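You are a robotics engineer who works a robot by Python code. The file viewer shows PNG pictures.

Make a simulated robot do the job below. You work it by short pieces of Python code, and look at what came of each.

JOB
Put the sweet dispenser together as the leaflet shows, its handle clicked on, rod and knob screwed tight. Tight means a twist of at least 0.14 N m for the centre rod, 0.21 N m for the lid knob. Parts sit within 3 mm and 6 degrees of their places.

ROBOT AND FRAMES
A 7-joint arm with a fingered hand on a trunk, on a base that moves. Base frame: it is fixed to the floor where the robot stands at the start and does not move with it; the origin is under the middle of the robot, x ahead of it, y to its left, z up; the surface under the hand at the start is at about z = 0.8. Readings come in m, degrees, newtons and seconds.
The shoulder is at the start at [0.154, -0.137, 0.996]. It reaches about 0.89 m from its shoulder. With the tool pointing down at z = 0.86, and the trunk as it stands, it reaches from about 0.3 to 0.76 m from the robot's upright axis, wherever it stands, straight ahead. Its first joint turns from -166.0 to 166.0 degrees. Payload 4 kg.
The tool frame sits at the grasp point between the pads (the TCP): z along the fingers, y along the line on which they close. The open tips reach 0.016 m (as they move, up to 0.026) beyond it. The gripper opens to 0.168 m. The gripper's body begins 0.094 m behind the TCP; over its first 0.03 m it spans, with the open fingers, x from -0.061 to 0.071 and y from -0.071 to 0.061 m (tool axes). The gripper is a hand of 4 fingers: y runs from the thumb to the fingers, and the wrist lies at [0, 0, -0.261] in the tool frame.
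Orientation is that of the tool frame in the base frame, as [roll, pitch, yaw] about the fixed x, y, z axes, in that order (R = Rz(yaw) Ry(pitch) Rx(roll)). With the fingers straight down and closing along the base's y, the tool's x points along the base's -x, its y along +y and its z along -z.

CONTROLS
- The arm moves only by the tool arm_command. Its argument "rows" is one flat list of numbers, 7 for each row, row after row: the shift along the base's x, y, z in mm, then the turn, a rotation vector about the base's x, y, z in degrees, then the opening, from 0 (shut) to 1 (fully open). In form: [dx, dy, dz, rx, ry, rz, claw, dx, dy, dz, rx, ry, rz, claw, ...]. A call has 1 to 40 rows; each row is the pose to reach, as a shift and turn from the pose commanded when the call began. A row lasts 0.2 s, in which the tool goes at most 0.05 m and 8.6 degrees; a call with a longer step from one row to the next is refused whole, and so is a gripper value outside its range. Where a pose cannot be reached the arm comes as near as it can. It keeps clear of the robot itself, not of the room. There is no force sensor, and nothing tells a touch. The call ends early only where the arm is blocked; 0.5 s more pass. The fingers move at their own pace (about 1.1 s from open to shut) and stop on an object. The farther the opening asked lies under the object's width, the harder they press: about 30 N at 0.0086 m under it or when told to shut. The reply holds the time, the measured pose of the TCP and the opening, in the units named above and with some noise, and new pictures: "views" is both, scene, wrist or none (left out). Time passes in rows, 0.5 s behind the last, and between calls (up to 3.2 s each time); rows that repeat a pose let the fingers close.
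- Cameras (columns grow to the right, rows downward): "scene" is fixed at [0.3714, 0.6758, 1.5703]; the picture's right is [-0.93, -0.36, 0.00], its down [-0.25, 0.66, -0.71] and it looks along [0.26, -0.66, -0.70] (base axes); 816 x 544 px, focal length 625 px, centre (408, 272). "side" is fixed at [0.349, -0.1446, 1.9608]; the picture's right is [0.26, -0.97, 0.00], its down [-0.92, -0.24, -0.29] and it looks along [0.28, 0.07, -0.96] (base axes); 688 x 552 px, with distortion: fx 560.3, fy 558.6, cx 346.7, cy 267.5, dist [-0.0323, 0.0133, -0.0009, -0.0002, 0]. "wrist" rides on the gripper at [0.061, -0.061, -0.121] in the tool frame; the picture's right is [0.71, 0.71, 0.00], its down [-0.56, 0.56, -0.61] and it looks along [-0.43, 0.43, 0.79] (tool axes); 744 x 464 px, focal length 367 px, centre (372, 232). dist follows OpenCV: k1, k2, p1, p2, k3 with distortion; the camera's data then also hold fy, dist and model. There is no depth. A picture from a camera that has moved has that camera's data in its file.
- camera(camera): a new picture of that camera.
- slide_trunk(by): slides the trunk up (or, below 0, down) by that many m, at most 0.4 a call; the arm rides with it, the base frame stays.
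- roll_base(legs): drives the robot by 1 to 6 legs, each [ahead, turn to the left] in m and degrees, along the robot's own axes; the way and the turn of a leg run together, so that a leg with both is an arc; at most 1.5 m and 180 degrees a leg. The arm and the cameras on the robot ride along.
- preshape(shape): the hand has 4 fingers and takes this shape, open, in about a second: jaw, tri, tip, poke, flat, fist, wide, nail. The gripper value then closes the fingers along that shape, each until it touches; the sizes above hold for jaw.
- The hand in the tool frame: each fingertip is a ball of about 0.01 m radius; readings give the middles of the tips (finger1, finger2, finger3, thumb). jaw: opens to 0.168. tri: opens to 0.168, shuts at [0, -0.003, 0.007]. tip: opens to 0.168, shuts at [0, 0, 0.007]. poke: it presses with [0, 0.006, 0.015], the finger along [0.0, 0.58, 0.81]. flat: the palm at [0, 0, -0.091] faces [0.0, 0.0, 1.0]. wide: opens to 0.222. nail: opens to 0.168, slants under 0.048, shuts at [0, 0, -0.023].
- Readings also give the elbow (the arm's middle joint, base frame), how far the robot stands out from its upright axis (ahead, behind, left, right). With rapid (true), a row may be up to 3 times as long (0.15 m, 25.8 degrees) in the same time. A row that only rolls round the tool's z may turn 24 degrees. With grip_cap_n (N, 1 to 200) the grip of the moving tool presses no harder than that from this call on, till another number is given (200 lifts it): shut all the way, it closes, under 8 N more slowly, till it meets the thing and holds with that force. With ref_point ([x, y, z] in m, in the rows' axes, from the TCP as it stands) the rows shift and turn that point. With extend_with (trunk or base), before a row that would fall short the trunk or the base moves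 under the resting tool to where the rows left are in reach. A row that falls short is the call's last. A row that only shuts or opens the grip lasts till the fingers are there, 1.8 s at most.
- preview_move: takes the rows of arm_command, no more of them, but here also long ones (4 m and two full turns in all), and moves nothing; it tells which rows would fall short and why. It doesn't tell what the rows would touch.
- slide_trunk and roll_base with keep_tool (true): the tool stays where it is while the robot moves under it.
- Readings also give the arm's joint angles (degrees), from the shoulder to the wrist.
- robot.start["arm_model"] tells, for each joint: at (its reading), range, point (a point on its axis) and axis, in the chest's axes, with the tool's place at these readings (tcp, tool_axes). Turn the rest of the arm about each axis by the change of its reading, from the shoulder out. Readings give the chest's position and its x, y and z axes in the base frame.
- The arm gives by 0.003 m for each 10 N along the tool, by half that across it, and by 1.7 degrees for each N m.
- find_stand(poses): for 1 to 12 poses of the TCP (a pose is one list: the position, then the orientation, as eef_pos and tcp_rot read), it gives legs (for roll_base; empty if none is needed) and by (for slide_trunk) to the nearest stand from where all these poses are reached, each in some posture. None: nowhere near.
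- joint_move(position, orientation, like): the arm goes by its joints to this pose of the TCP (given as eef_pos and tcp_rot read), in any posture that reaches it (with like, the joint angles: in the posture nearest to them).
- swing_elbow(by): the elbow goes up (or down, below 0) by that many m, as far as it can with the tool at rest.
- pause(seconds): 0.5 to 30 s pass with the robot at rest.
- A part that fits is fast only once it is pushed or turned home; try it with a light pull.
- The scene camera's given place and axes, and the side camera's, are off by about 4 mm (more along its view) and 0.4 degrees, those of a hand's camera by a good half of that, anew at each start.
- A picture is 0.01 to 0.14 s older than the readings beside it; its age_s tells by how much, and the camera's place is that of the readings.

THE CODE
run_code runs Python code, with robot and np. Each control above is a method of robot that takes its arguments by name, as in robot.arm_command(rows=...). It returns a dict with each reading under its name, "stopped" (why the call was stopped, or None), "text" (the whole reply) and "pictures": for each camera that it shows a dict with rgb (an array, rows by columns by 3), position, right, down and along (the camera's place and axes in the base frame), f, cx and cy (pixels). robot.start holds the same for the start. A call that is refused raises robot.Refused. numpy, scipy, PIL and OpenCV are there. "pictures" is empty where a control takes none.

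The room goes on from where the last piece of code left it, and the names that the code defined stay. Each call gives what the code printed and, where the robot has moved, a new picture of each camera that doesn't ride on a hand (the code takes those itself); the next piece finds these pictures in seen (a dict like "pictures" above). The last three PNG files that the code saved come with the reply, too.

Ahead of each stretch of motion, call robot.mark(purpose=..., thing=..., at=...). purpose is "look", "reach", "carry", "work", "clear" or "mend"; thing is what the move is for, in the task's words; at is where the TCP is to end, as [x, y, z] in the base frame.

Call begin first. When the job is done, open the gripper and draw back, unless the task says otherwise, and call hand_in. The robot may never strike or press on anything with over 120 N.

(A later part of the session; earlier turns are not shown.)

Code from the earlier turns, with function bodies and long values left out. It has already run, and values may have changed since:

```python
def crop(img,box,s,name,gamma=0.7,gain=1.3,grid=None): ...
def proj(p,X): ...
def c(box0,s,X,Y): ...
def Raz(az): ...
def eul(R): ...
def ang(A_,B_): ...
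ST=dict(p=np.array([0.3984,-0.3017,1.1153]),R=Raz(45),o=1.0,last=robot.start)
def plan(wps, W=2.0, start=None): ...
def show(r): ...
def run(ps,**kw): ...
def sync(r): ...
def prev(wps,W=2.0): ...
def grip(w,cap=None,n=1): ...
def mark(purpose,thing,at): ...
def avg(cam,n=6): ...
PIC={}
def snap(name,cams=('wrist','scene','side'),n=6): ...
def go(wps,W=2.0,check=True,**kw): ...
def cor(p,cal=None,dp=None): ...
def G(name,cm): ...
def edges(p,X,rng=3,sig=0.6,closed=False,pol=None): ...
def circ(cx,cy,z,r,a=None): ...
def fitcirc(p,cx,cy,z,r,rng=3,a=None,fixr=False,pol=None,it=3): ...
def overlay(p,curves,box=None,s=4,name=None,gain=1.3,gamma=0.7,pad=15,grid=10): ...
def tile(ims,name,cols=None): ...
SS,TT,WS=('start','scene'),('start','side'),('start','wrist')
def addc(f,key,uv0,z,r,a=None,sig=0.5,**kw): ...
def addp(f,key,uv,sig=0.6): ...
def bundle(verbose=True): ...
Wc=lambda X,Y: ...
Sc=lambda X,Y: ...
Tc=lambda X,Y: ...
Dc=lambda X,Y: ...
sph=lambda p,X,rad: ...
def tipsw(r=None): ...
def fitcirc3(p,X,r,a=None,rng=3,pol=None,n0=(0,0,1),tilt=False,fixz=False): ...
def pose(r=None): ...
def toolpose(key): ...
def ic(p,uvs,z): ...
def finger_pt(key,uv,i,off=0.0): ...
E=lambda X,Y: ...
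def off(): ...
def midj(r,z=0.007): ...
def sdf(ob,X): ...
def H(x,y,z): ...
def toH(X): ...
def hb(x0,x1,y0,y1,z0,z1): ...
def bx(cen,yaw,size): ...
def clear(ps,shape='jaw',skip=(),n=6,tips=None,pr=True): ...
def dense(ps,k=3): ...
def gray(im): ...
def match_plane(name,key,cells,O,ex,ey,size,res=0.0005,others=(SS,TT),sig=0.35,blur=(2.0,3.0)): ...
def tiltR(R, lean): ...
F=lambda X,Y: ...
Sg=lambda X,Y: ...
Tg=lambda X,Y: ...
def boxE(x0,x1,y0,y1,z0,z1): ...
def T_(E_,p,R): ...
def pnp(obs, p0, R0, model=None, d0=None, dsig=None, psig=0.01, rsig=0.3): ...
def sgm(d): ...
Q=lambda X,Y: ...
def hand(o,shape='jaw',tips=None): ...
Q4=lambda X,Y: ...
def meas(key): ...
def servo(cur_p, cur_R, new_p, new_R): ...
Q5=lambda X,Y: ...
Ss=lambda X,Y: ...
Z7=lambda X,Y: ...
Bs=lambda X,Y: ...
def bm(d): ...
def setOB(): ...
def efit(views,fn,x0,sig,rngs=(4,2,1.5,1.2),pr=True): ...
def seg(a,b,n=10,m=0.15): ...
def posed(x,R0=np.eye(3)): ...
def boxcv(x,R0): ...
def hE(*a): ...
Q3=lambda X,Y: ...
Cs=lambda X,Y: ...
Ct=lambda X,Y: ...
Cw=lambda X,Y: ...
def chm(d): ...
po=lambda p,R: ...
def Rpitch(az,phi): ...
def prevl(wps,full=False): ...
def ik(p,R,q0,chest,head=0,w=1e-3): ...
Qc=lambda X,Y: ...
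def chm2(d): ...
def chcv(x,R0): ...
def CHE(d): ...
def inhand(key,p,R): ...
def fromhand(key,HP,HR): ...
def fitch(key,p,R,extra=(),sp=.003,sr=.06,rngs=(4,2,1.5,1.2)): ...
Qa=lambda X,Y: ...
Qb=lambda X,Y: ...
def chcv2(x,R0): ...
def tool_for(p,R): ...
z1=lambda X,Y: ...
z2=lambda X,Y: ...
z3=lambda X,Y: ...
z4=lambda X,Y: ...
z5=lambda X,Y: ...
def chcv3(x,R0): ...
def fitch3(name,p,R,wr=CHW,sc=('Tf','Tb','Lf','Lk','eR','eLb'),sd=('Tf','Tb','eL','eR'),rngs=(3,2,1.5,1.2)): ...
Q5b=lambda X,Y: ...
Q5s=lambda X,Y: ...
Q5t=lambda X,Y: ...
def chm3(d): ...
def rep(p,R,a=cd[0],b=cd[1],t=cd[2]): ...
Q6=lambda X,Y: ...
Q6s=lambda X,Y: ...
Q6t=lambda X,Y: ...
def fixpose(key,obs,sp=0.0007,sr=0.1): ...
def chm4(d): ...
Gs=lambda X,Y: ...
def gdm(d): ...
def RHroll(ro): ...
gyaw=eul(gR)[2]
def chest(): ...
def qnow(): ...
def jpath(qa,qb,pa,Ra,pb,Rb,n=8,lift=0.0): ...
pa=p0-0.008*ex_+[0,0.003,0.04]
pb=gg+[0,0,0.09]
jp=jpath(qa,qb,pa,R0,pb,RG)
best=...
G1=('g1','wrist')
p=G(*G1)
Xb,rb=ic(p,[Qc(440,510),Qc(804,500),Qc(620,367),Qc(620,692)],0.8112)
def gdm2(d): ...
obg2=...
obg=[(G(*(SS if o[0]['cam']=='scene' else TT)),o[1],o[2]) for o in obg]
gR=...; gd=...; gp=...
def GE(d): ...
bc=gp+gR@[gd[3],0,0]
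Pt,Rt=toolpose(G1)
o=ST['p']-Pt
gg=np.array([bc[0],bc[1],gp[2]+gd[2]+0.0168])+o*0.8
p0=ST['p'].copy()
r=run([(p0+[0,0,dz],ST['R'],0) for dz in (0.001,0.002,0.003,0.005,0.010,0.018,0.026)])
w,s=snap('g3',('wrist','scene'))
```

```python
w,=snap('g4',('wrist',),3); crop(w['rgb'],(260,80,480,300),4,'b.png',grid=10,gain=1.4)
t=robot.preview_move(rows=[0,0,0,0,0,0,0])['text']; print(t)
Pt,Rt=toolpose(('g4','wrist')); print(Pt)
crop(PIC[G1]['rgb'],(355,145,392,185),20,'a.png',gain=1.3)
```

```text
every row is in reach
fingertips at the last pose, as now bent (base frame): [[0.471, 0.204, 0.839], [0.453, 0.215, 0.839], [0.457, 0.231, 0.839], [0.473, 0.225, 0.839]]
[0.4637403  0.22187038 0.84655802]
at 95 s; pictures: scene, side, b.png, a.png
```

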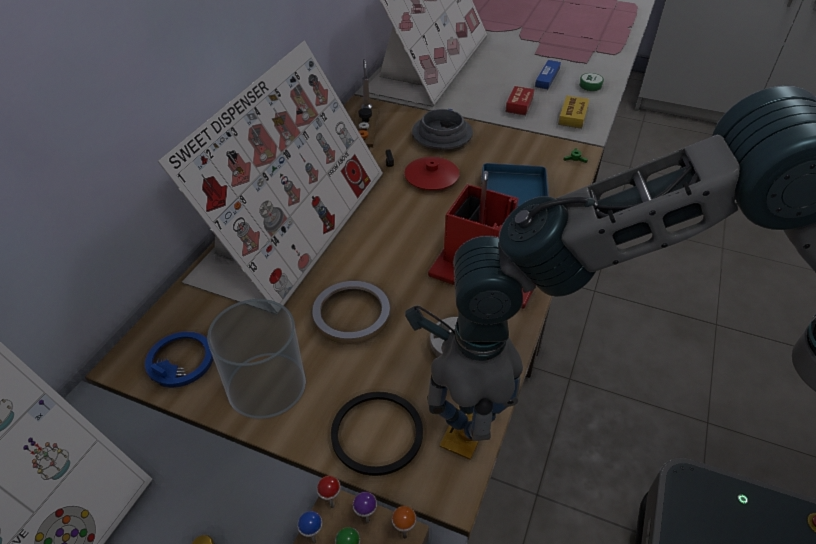

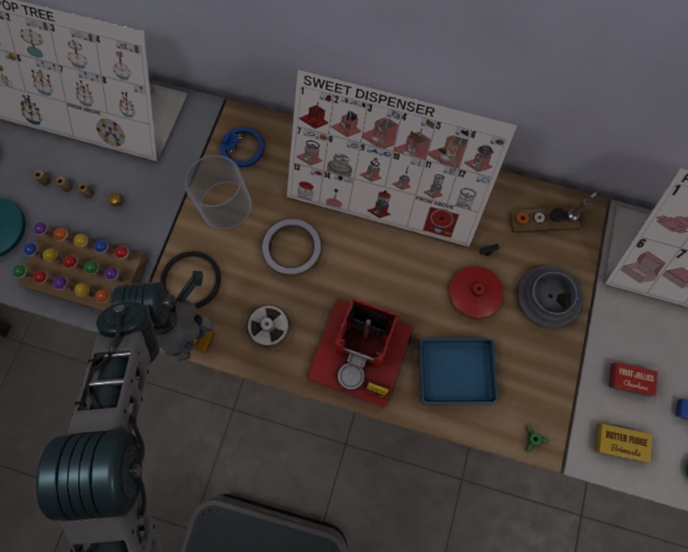

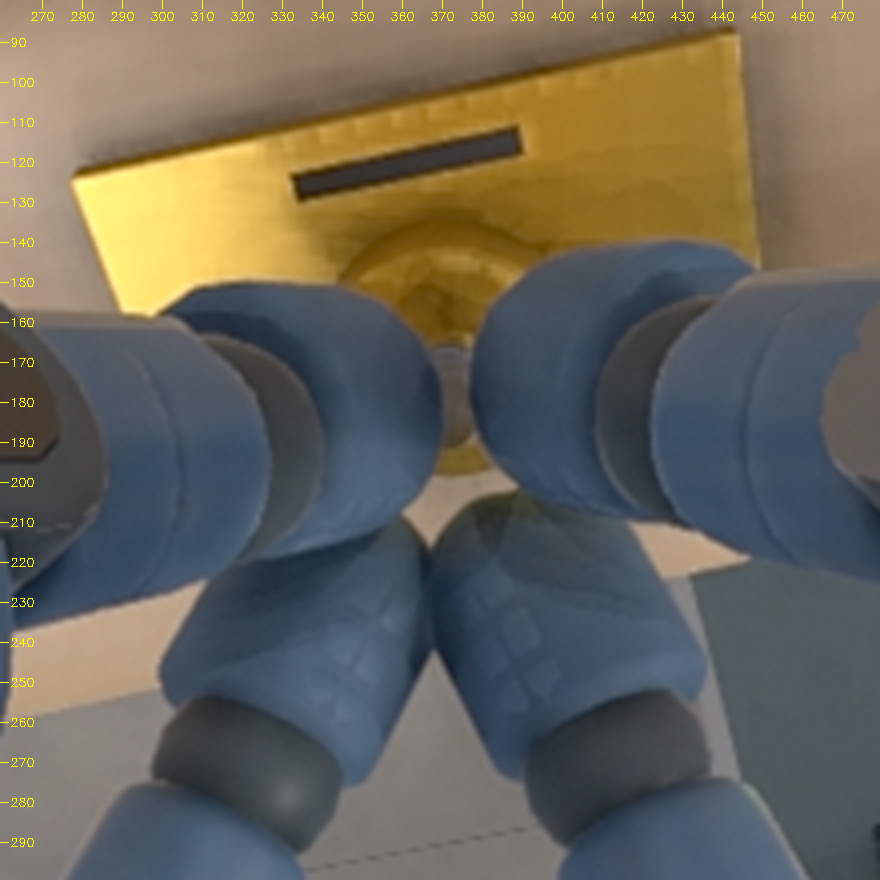

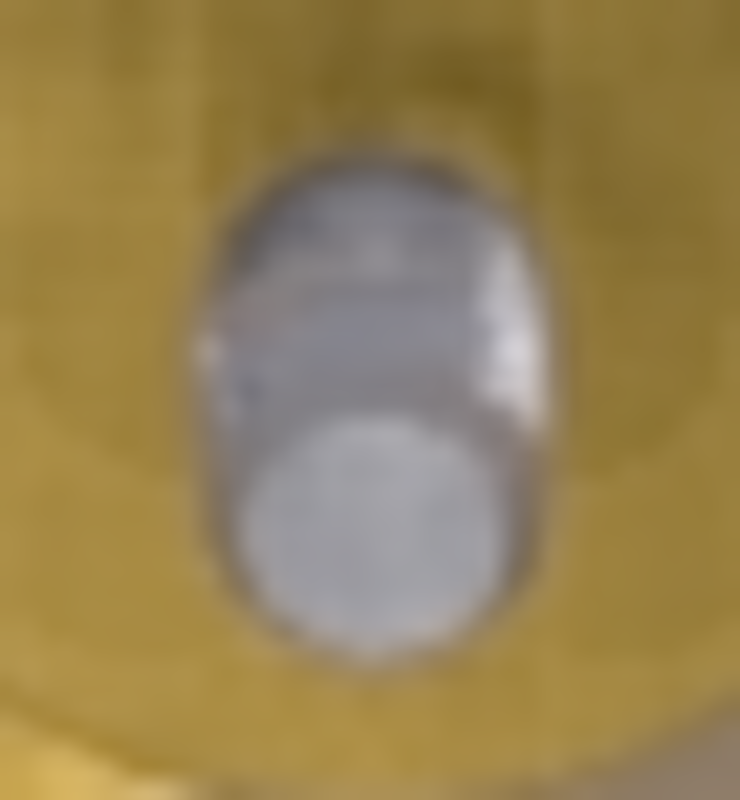

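```python
mark('mend','coin plate',[bc[0],bc[1],0.80])
RN=Raz(gyaw-45); print(RN[:,1])
p0=ST['p'].copy()
wp=[(p0,Raz(gyaw-45-74),0.03),(p0,RN,0.06)]
r=go(wp,W=1.5)
r=robot.preshape(shape='nail'); print(r['text']); ST['o']=1.0; ST['last']=r
r=grip(0.041)
w,s,t=snap('g5'); crop(w['rgb'],(170,0,570,340),3,'b.png',grid=20,gain=1.4); crop(s['rgb'],(380,330,560,500),6,'a.png')
```

```text
[ 0.99639756 -0.08480509  0.        ]
t 97.0 pos [0.4616, 0.2198, 0.8445] rot [-180.0, -0.1, 85.4] open 0.0597 q [-8.2, -18.3, 40.2, 88.9, -0.1, 50.7, 30.8] stopped None err mm [-1.7  0.7 -1.4] deg 0.28
clock: 97.9
eef_pos: [0.4617, 0.2198, 0.8443]
tcp_rot: [-179.9, -0.1, 85.3]
opening: 0.1656
shape: nail
fingertips: [[0.116, 0.0003, -0.0056], [0.0006, 0.0915, 0.0072], [-0.1158, 0.0004, -0.0064], [-0.0005, -0.0923, 0.0077]]
joint angles: [-8.3, -18.2, 40.3, 88.9, -0.1, 50.8, 31.0]
elbow: [0.2431, 0.1105, 1.2598]
trunk travel left (down, up): [-0.565, 0.025]
robot x, y, heading: [-0.1607, 0.0003, -0.5]
stands out: [0.724, 0.255, 0.352, 0.267]
chest position: [-0.1586, 0.0001, 1.0818]
chest axes: [[1.0, -0.0045, -0.0001], [0.0045, 1.0, -0.0001], [0.0001, 0.0001, 1.0]]
t 101.0 pos [0.4617, 0.2198, 0.8443] rot [-179.9, -0.1, 85.3] open 0.0412 q [-8.3, -18.2, 40.3, 88.9, -0.1, 50.8, 31.0] stopped None err mm [-1.6  0.7 -1.6] deg 0.22
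tips [[0.1225, -0.0001, -0.0124], [0.0007, 0.03, -0.0235], [-0.1233, 0.0003, -0.0123], [0.0, -0.0299, -0.0236]]
at 101 s; pictures: scene, side, b.png, a.png
```

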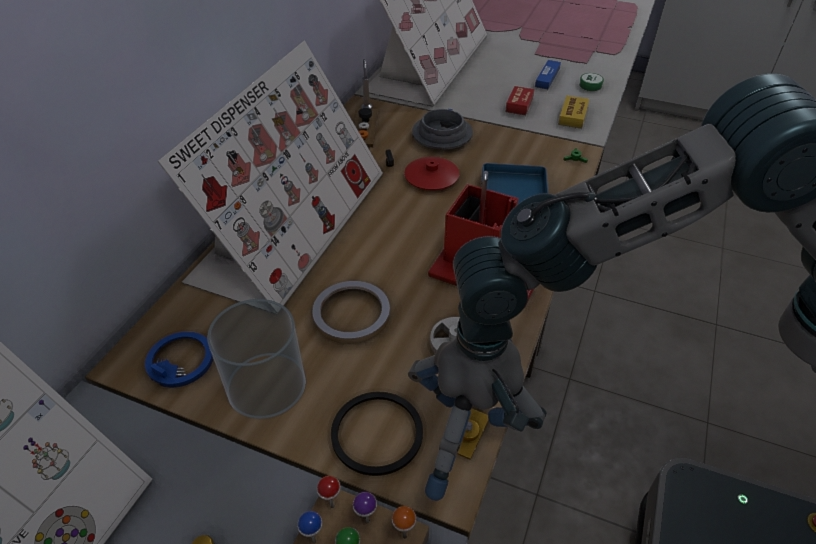

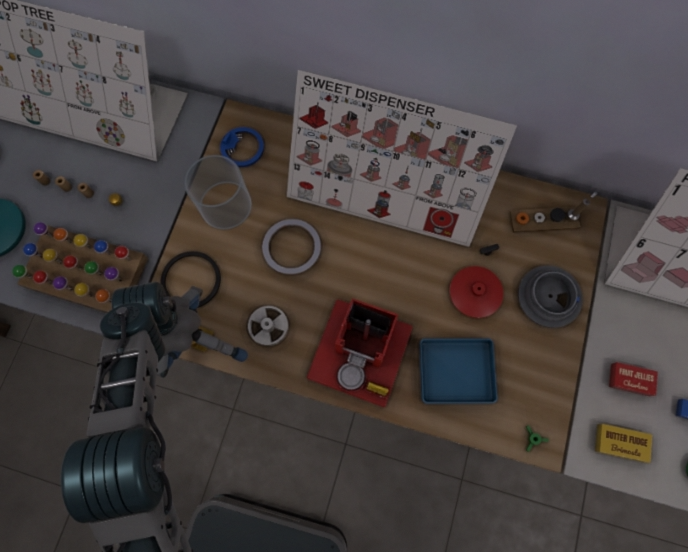

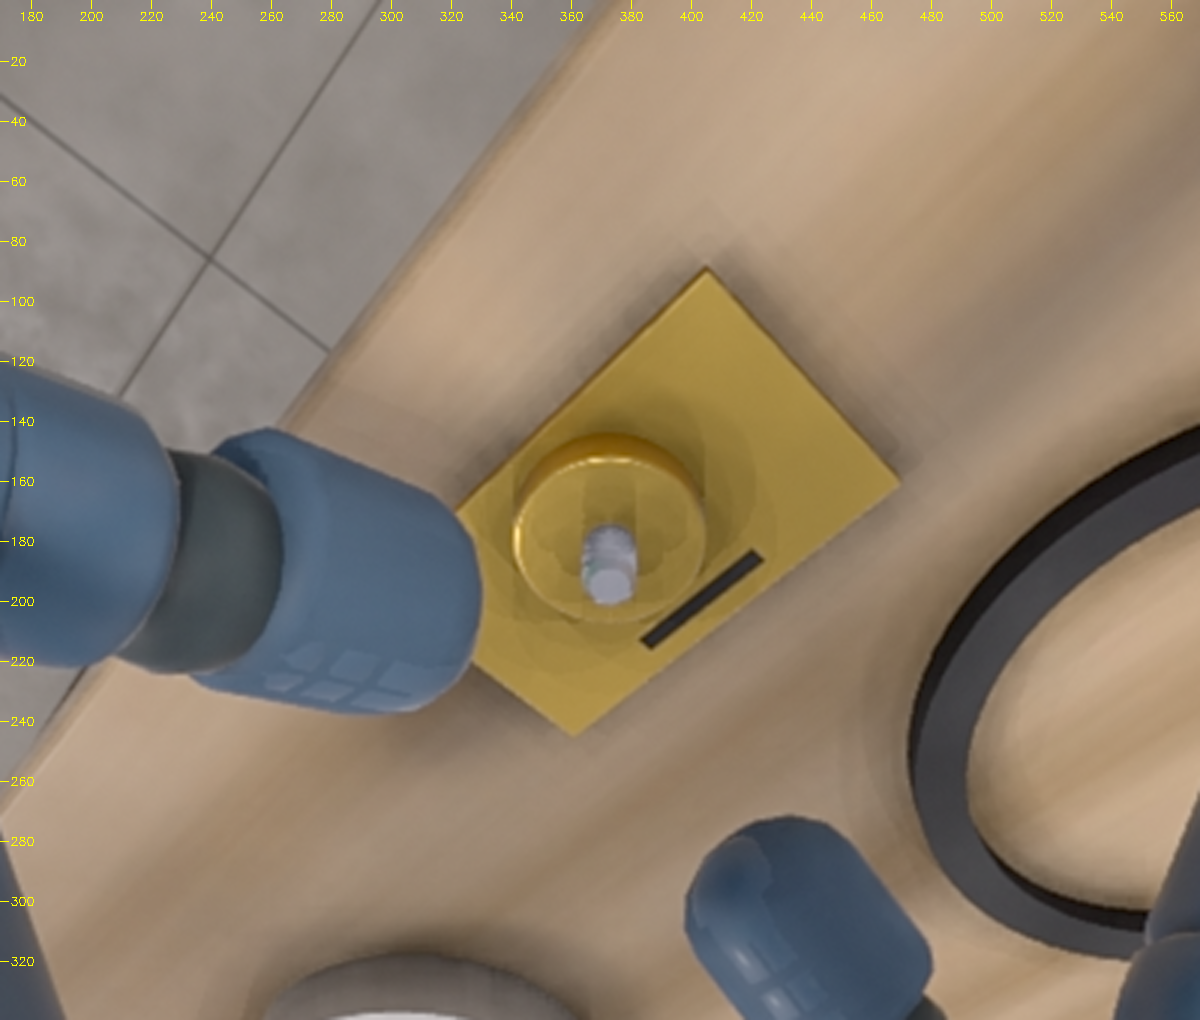

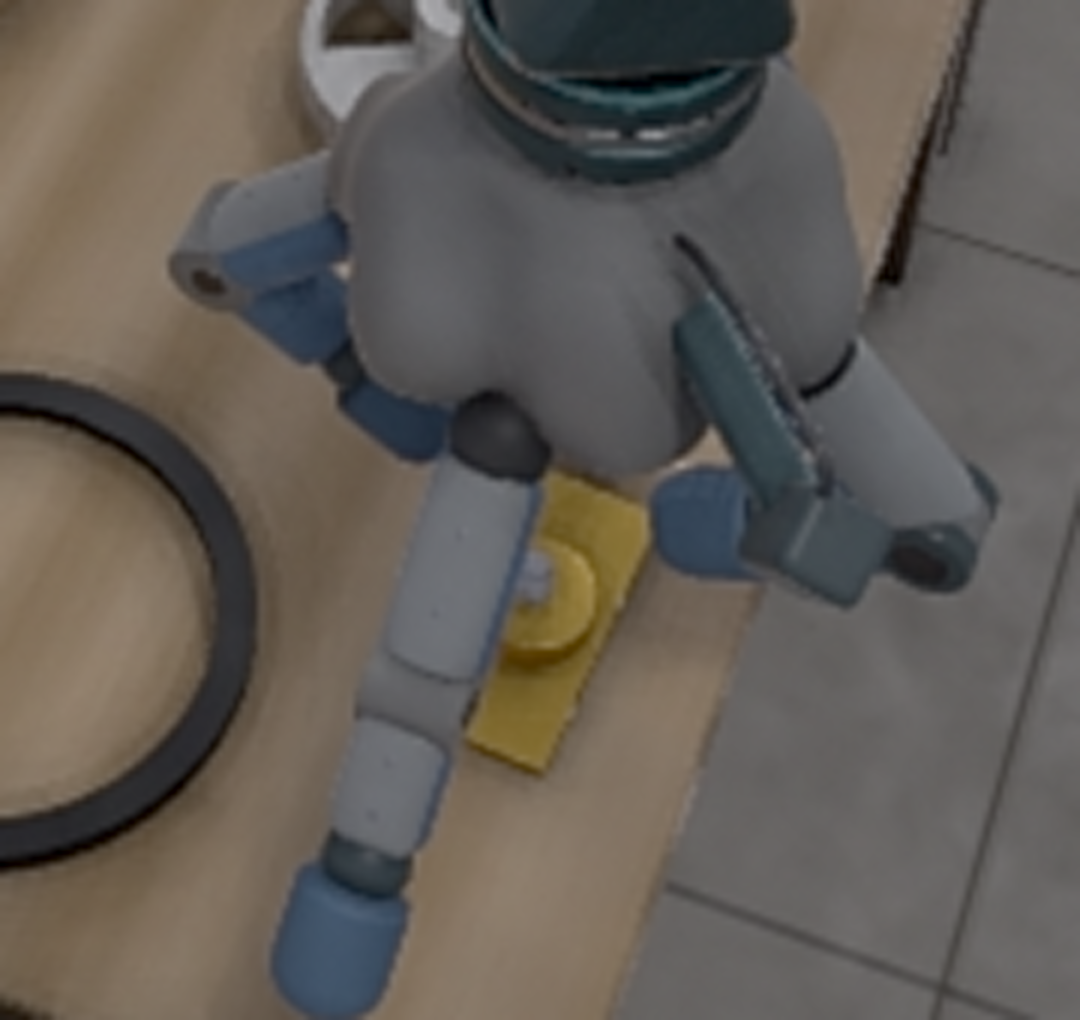

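```python
G5=('g5','wrist'); p=G(*G5)
o5=[(p,k,F(*v)) for k,v in dict(BL=(707,270),TL=(903,482),TR=(574,738),pin=(610,583),s1=(765,561),s2=(650,651),s3=(638,639),s4=(755,548)).items()]
gp,gR,_=pnp(o5,gp,gR,gdm2,gd,np.full(9,1e-5),psig=0.002,rsig=0.02); print(gp,eul(gR))
bc=gp+gR@[gd[3],0,0]; Pt,Rt=toolpose(G5); o=ST['p']-Pt; print(bc,o)
tg=np.array([bc[0],bc[1],0.7915])+o*0.8
r=go([(tg+[0,0,0.011],Raz(eul(gR)[2]-45),None,0.35),(tg,None,None,0.08)],W=1.5); print(r['fingertips'])
w,s=snap('g6',('wrist','scene'),n=4); print(toolpose(('g6','wrist'))[0]); crop(w['rgb'],(220,120,520,380),4,'b.png',grid=20,gain=1.4); crop(s['rgb'],(400,370,560,520),6,'a.png',gain=1.7)
```

```text
pnp rms 0.44 d [ 0.0228  0.0374  0.0038 -0.0054  0.0113  0.024   0.0183  0.0152  0.0131]
[0.4690218  0.21974716 0.79949872] [-0.09476323 -0.39686028 -4.39296268]
[0.46362447 0.22016179 0.79946122] [ 0.00324649 -0.00217209  0.0010394 ]
t 102.8 pos [0.4654, 0.2181, 0.7949] rot [180.0, 0.1, 85.8] open 0.0412 q [-8.5, -17.7, 47.6, 87.6, 0.0, 44.8, 30.1] stopped None err mm [-0.8 -0.3  2.6] deg 0.22
[[0.1255, 0.0, -0.0142], [0.0007, 0.03, -0.0235], [-0.1252, -0.0002, -0.0139], [0.0, -0.0299, -0.0236]]
[0.4660119  0.22208645 0.79490335]
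at 103 s; pictures: scene, side, b.png, a.png
```

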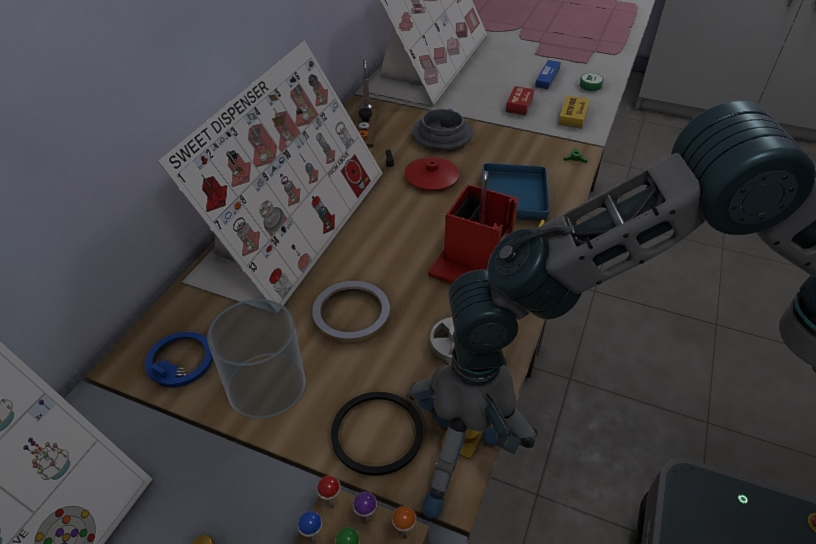

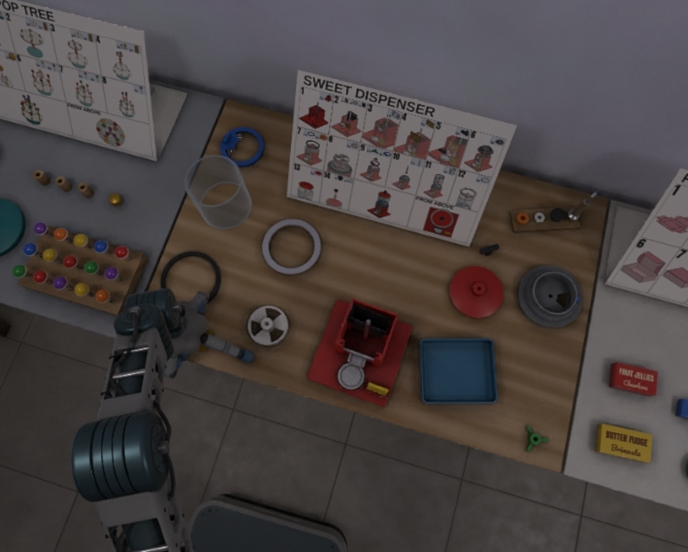

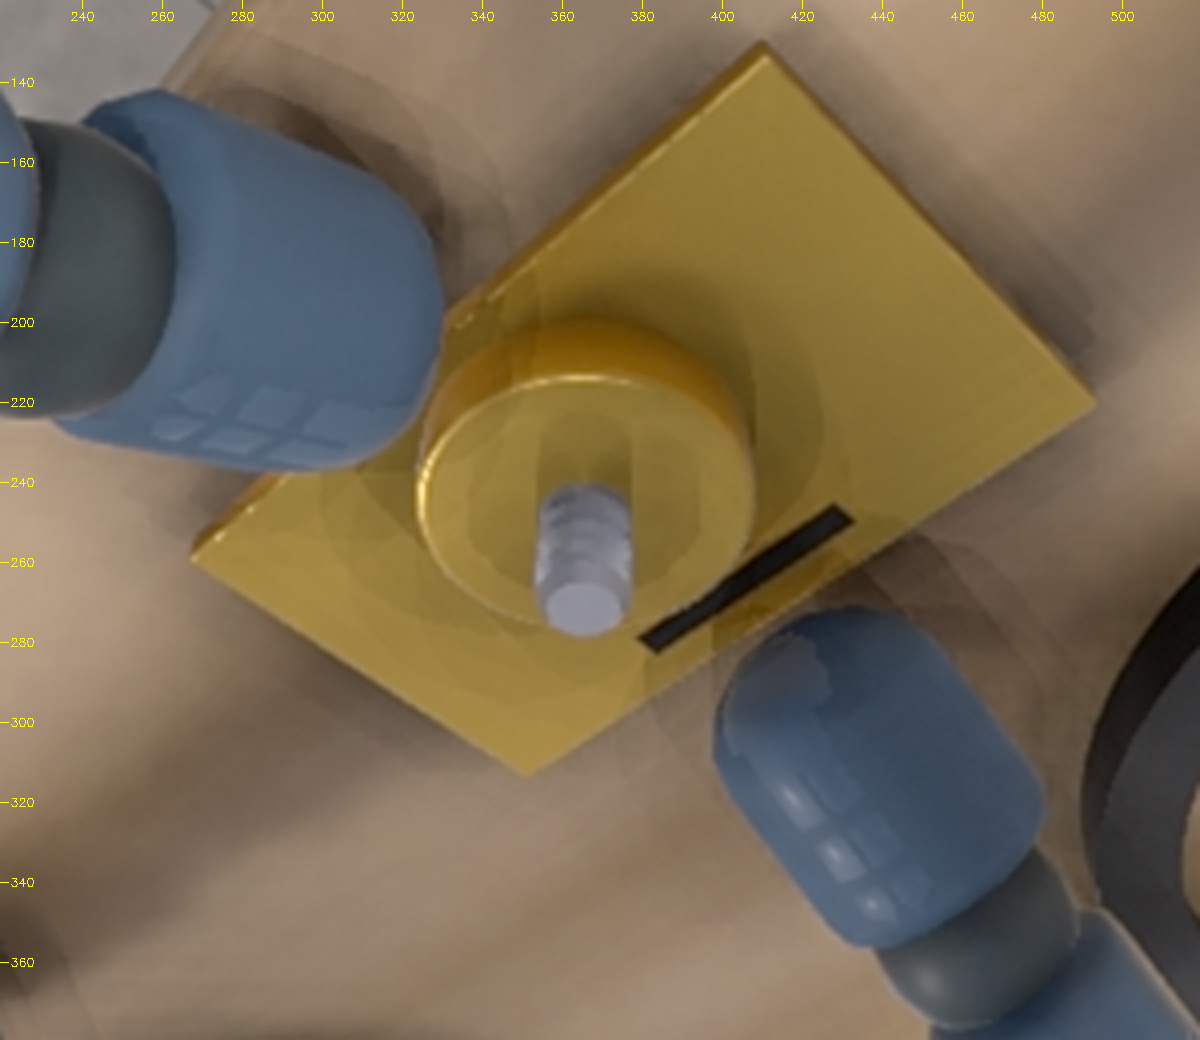

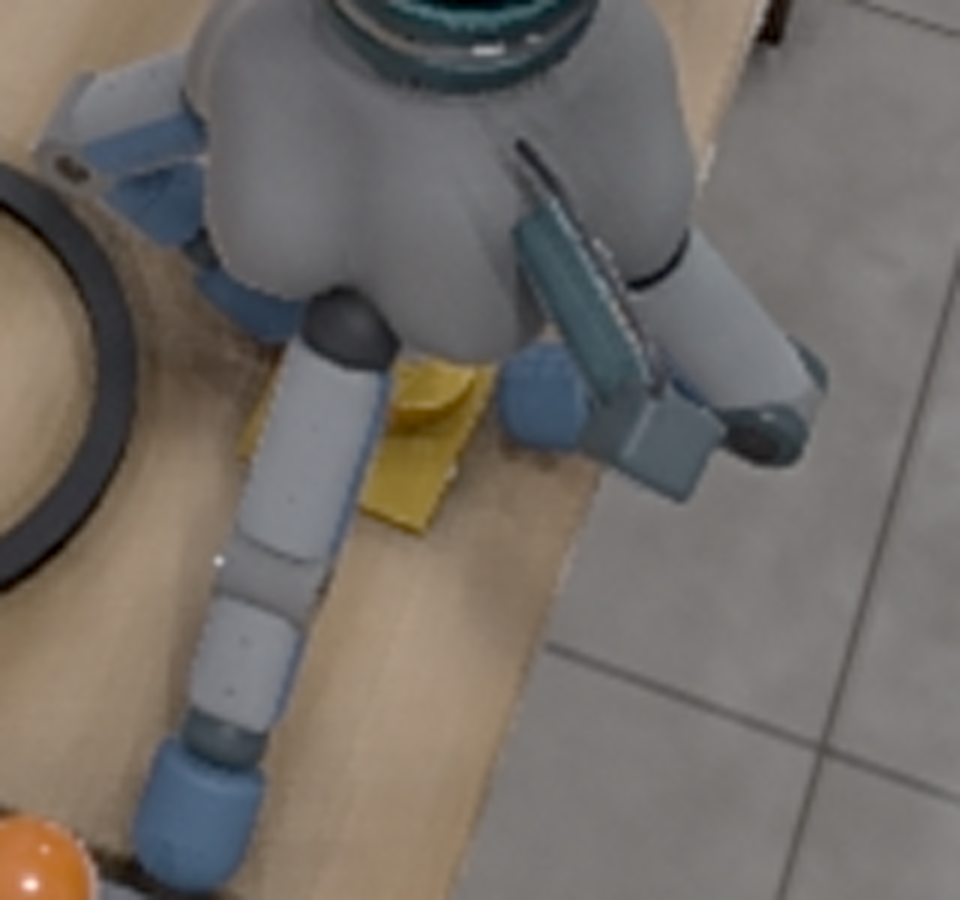

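```python
G6=('g6','wrist'); p=G(*G6); Qg=lambda X,Y:c((220,120),4,X,Y)
o6=[(p,k,Qg(*v)) for k,v in dict(BL=(766,55),TL=(1098,403),TR=(527,778),BR=(190,556),pin=(583,609),s1=(855,520),s2=(657,655),s3=(637,638),s4=(837,504)).items()]
gp6,gR6,_=pnp(o6,gp,gR,gdm2,gd,np.full(9,1e-5),psig=0.003,rsig=0.03); bc6=gp6+gR6@[gd[3],0,0]; Pt,Rt=toolpose(G6); print(gp6,bc6-Pt)
d=(bc6-Pt)*[1,1,0]
r=run([(ST['p']+d*0.9+[0,0,-0.001],ST['R'],ST['o']),(ST['p']+d*0.9+[0,0,-0.002],ST['R'],ST['o'])],grip_cap_n=3); print(r['fingertips'])
```

```text
pnp rms 0.6 d [ 0.0228  0.0374  0.0038 -0.0054  0.0113  0.024   0.0183  0.0152  0.0131]
[0.47136538 0.22079166 0.80040263] [-4.27458474e-05 -8.66998761e-04  5.45274415e-03]
t 103.6 pos [0.4656, 0.2194, 0.7922] rot [179.9, 0.0, 85.9] open 0.0412 q [-8.5, -17.7, 47.8, 87.5, 0.0, 44.6, 30.0] stopped None err mm [-0.6  1.8  1.9] deg 0.31
[[0.1259, -0.0004, -0.0151], [0.0007, 0.03, -0.0235], [-0.1259, 0.0003, -0.0151], [0.0, -0.0299, -0.0236]]
at 104 s; pictures: scene, side
```

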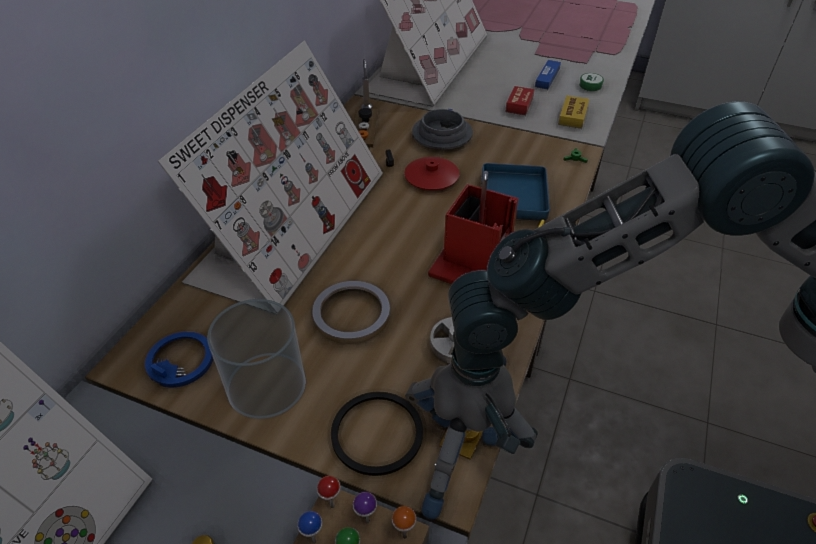

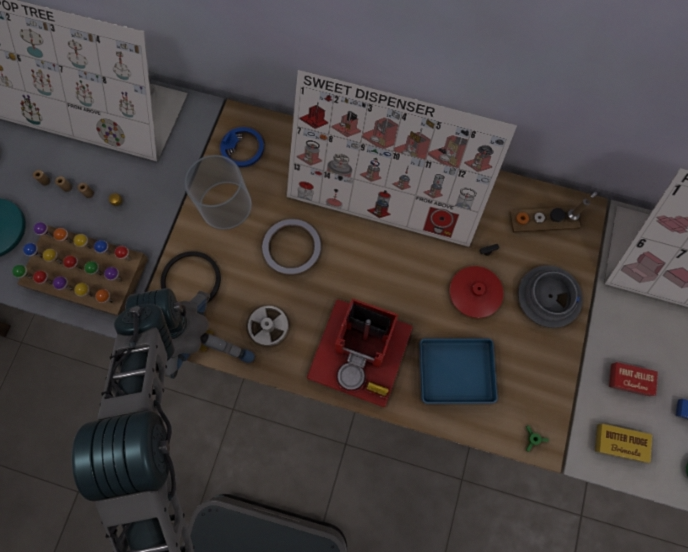

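```python
p0=ST['p'].copy()
r=run([(p0+[0,0,-0.0025],ST['R'],ST['o']),(p0+[0,0,-0.005],ST['R'],ST['o'])]); print(r['fingertips'])
w0,=snap('g7',('wrist',),3)
r=grip(0,cap=5)
w,=snap('g8',('wrist',),3)
tile([crop(w0['rgb'],(260,140,500,360),3,None,gain=1.4),crop(w['rgb'],(260,140,500,360),3,None,gain=1.4)],'a.png')
```

```text
t 104.5 pos [0.466, 0.2193, 0.7906] rot [179.7, -0.5, 85.9] open 0.0412 q [-8.4, -17.6, 48.0, 87.6, -0.4, 43.9, 30.0] stopped None err mm [-0.2  1.7  5.3] deg 0.65
[[0.1271, -0.0006, -0.0157], [0.0007, 0.03, -0.0235], [-0.1294, 0.0003, -0.0175], [0.0, -0.0299, -0.0236]]
t 105.7 pos [0.4666, 0.2175, 0.7906] rot [179.8, 0.0, 86.0] open 0.0258 q [-8.4, -17.7, 48.1, 87.5, 0.1, 44.3, 29.8] stopped None err mm [ 0.4 -0.1  5.3] deg 0.44
tips [[0.1281, 0.0004, -0.0176], [0.0006, 0.0211, -0.0243], [-0.128, -0.0003, -0.0173], [-0.0002, -0.0218, -0.0235]]
at 106 s; pictures: scene, side, a.png
```

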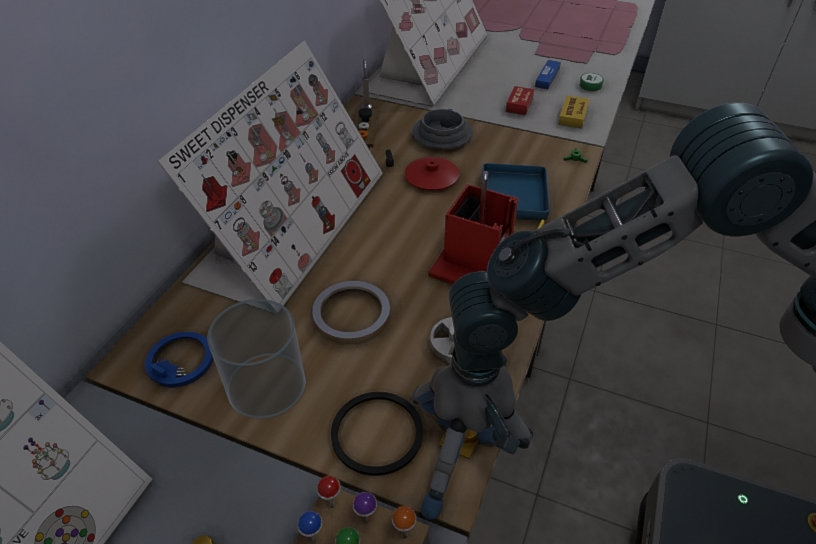

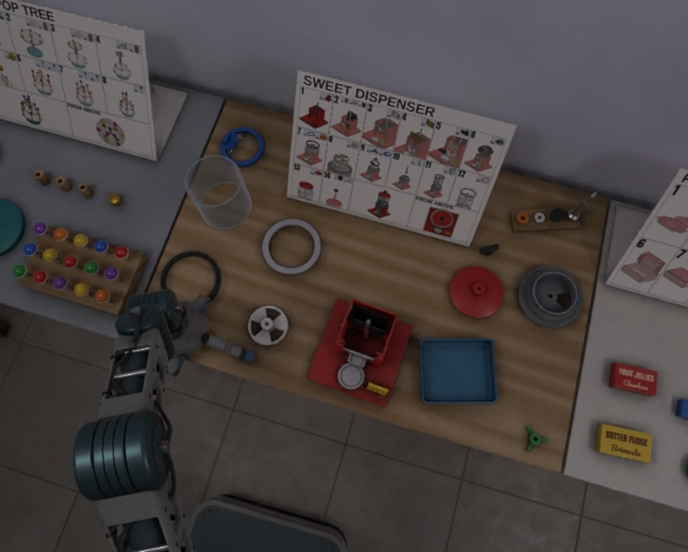

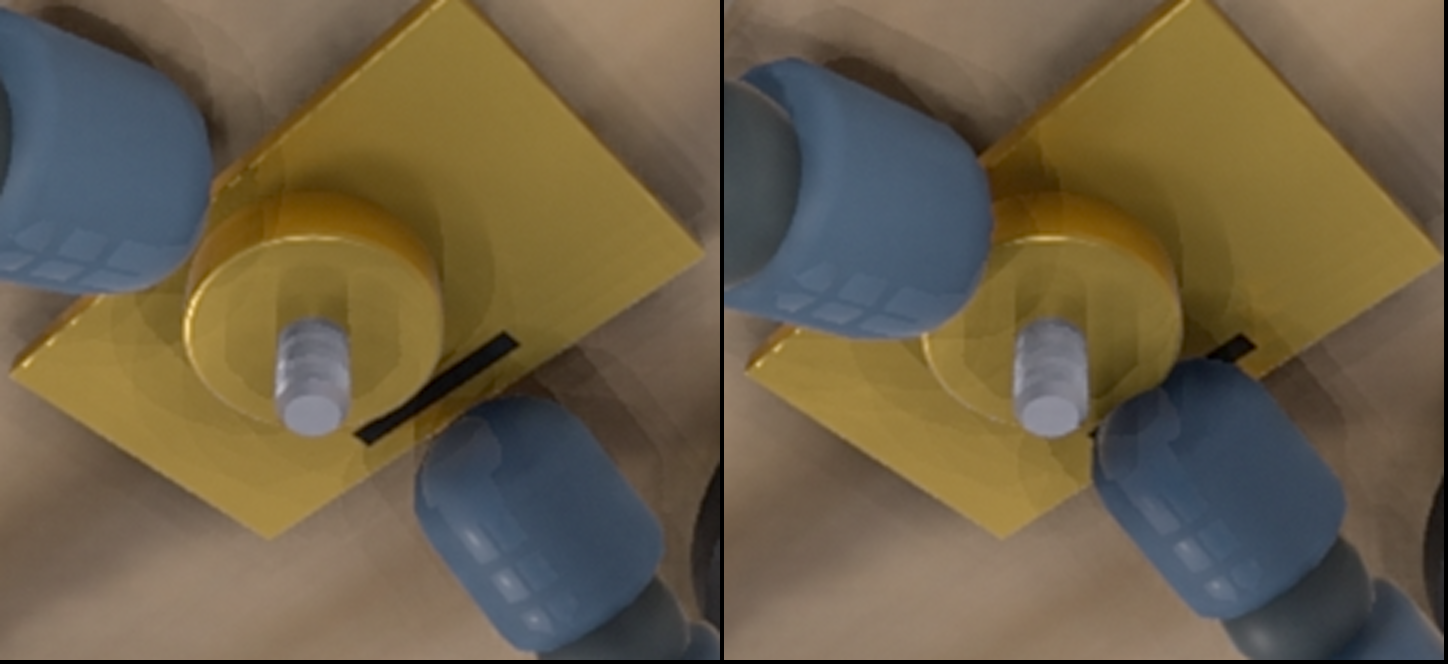

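```python
mark('carry','coin plate',H(-0.04,0,0.91))
p0=ST['p'].copy()
r=run([(p0+[0,0,dz],ST['R'],0) for dz in (0.006,0.013,0.021,0.029,0.037)]); print(r['fingertips'])
w,s=snap('g9',('wrist','scene'),4)
crop(w['rgb'],(240,110,520,380),4,'a.png',gain=1.4,grid=20); crop(s['rgb'],(400,370,560,520),6,'b.png',gain=1.7)
```

```text
t 107.1 pos [0.4661, 0.2177, 0.8237] rot [-180.0, -0.1, 85.8] open 0.0073 q [-8.5, -17.6, 43.5, 88.0, -0.1, 48.5, 30.1] stopped None err mm [-0.1  0.1  1.4] deg 0.22
[[0.124, 0.0001, -0.0122], [-0.0002, 0.0124, -0.0238], [-0.1239, 0.0005, -0.0119], [0.0001, -0.0133, -0.0231]]
at 107 s; pictures: scene, side, a.png, b.png
```

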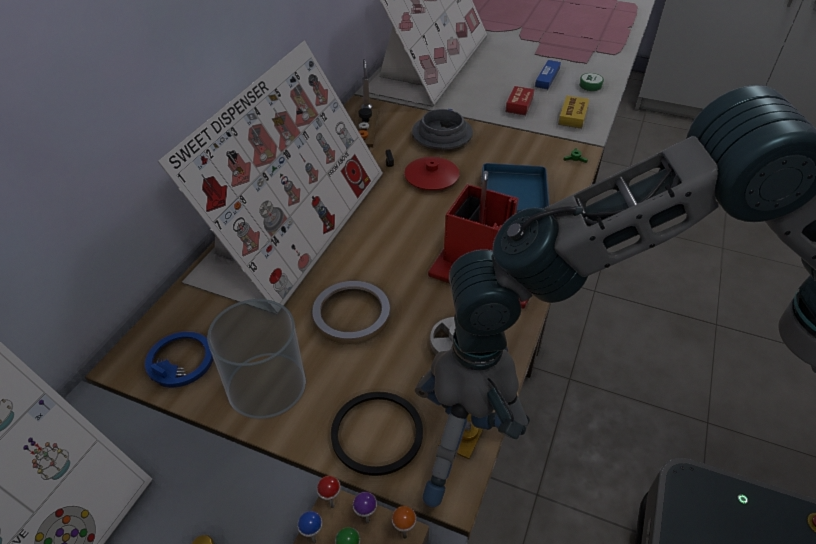

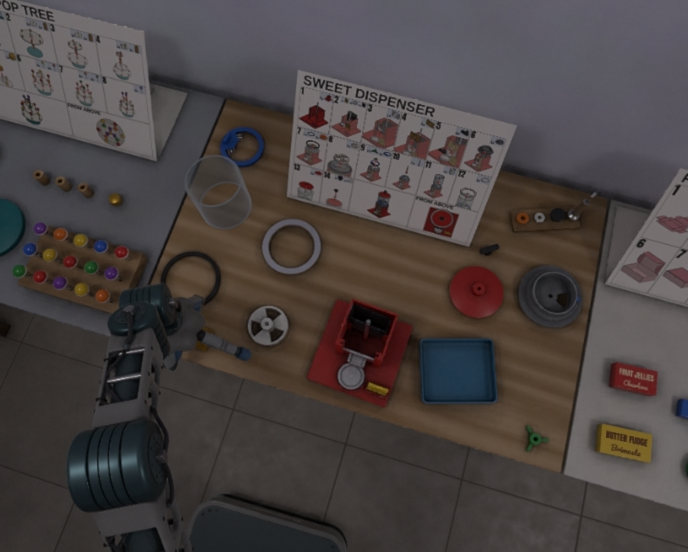

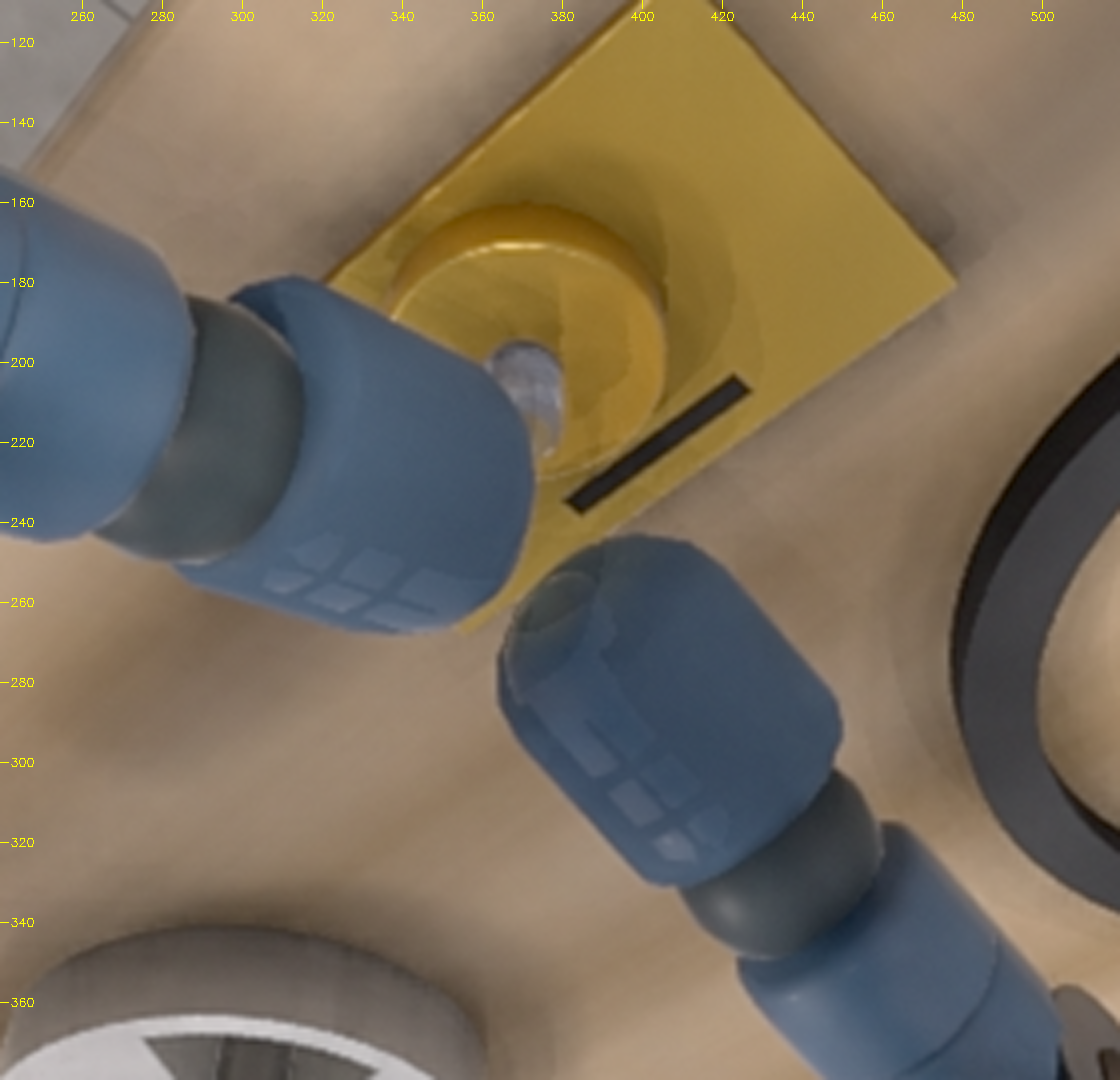

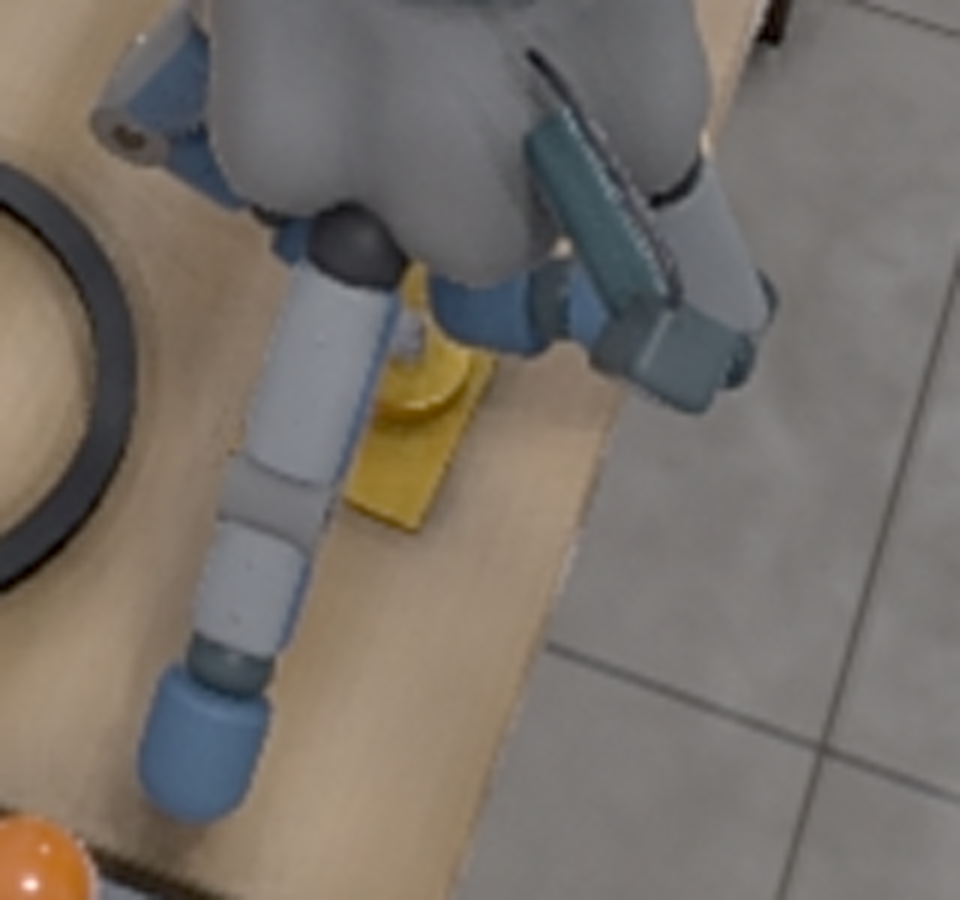

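```python
w,s,t=snap('g10',n=8)
tile([crop(w['rgb'],(320,180,440,320),5,None,gain=1.6,grid=20),crop(PIC['g7','wrist']['rgb'],(335,235,395,295),11,None,gain=1.5,grid=10)],'a.png')
p=G('g7','wrist'); Pt,Rt=toolpose(('g7','wrist'))
Q7=lambda X,Y:c((260,140),3,X,Y)
o7=[(p,k,Q7(*v)) for k,v in dict(TL=(703,257),TR=(270,540),BR=(11,373),pin=(313,415),s1=(521,345),s2=(368,447),s3=(353,434),s4=(507,333)).items()]
gp7,gR7,dd=pnp(o7,gp,gR,gdm2,gd,np.r_[[1e-5]*5,0.003,[1e-5]*3],psig=0.003,rsig=0.03); print(gp7-Pt,eul(gR7))
overlay(p,T_(GE(dd)+[circ(gd[3],0,gd[4],0.004),circ(gd[3],0,gd[2],0.0148)],gp7,gR7),s=5,name='b.png');
```

```text
pnp rms 0.55 d [ 0.0228  0.0374  0.0038 -0.0054  0.0113  0.0247  0.0183  0.0152  0.0131]
[ 0.00521194 -0.00186009  0.00795661] [-0.14522988 -0.79078491 -5.36074681]
at 107 s; pictures: a.png, b.png
```

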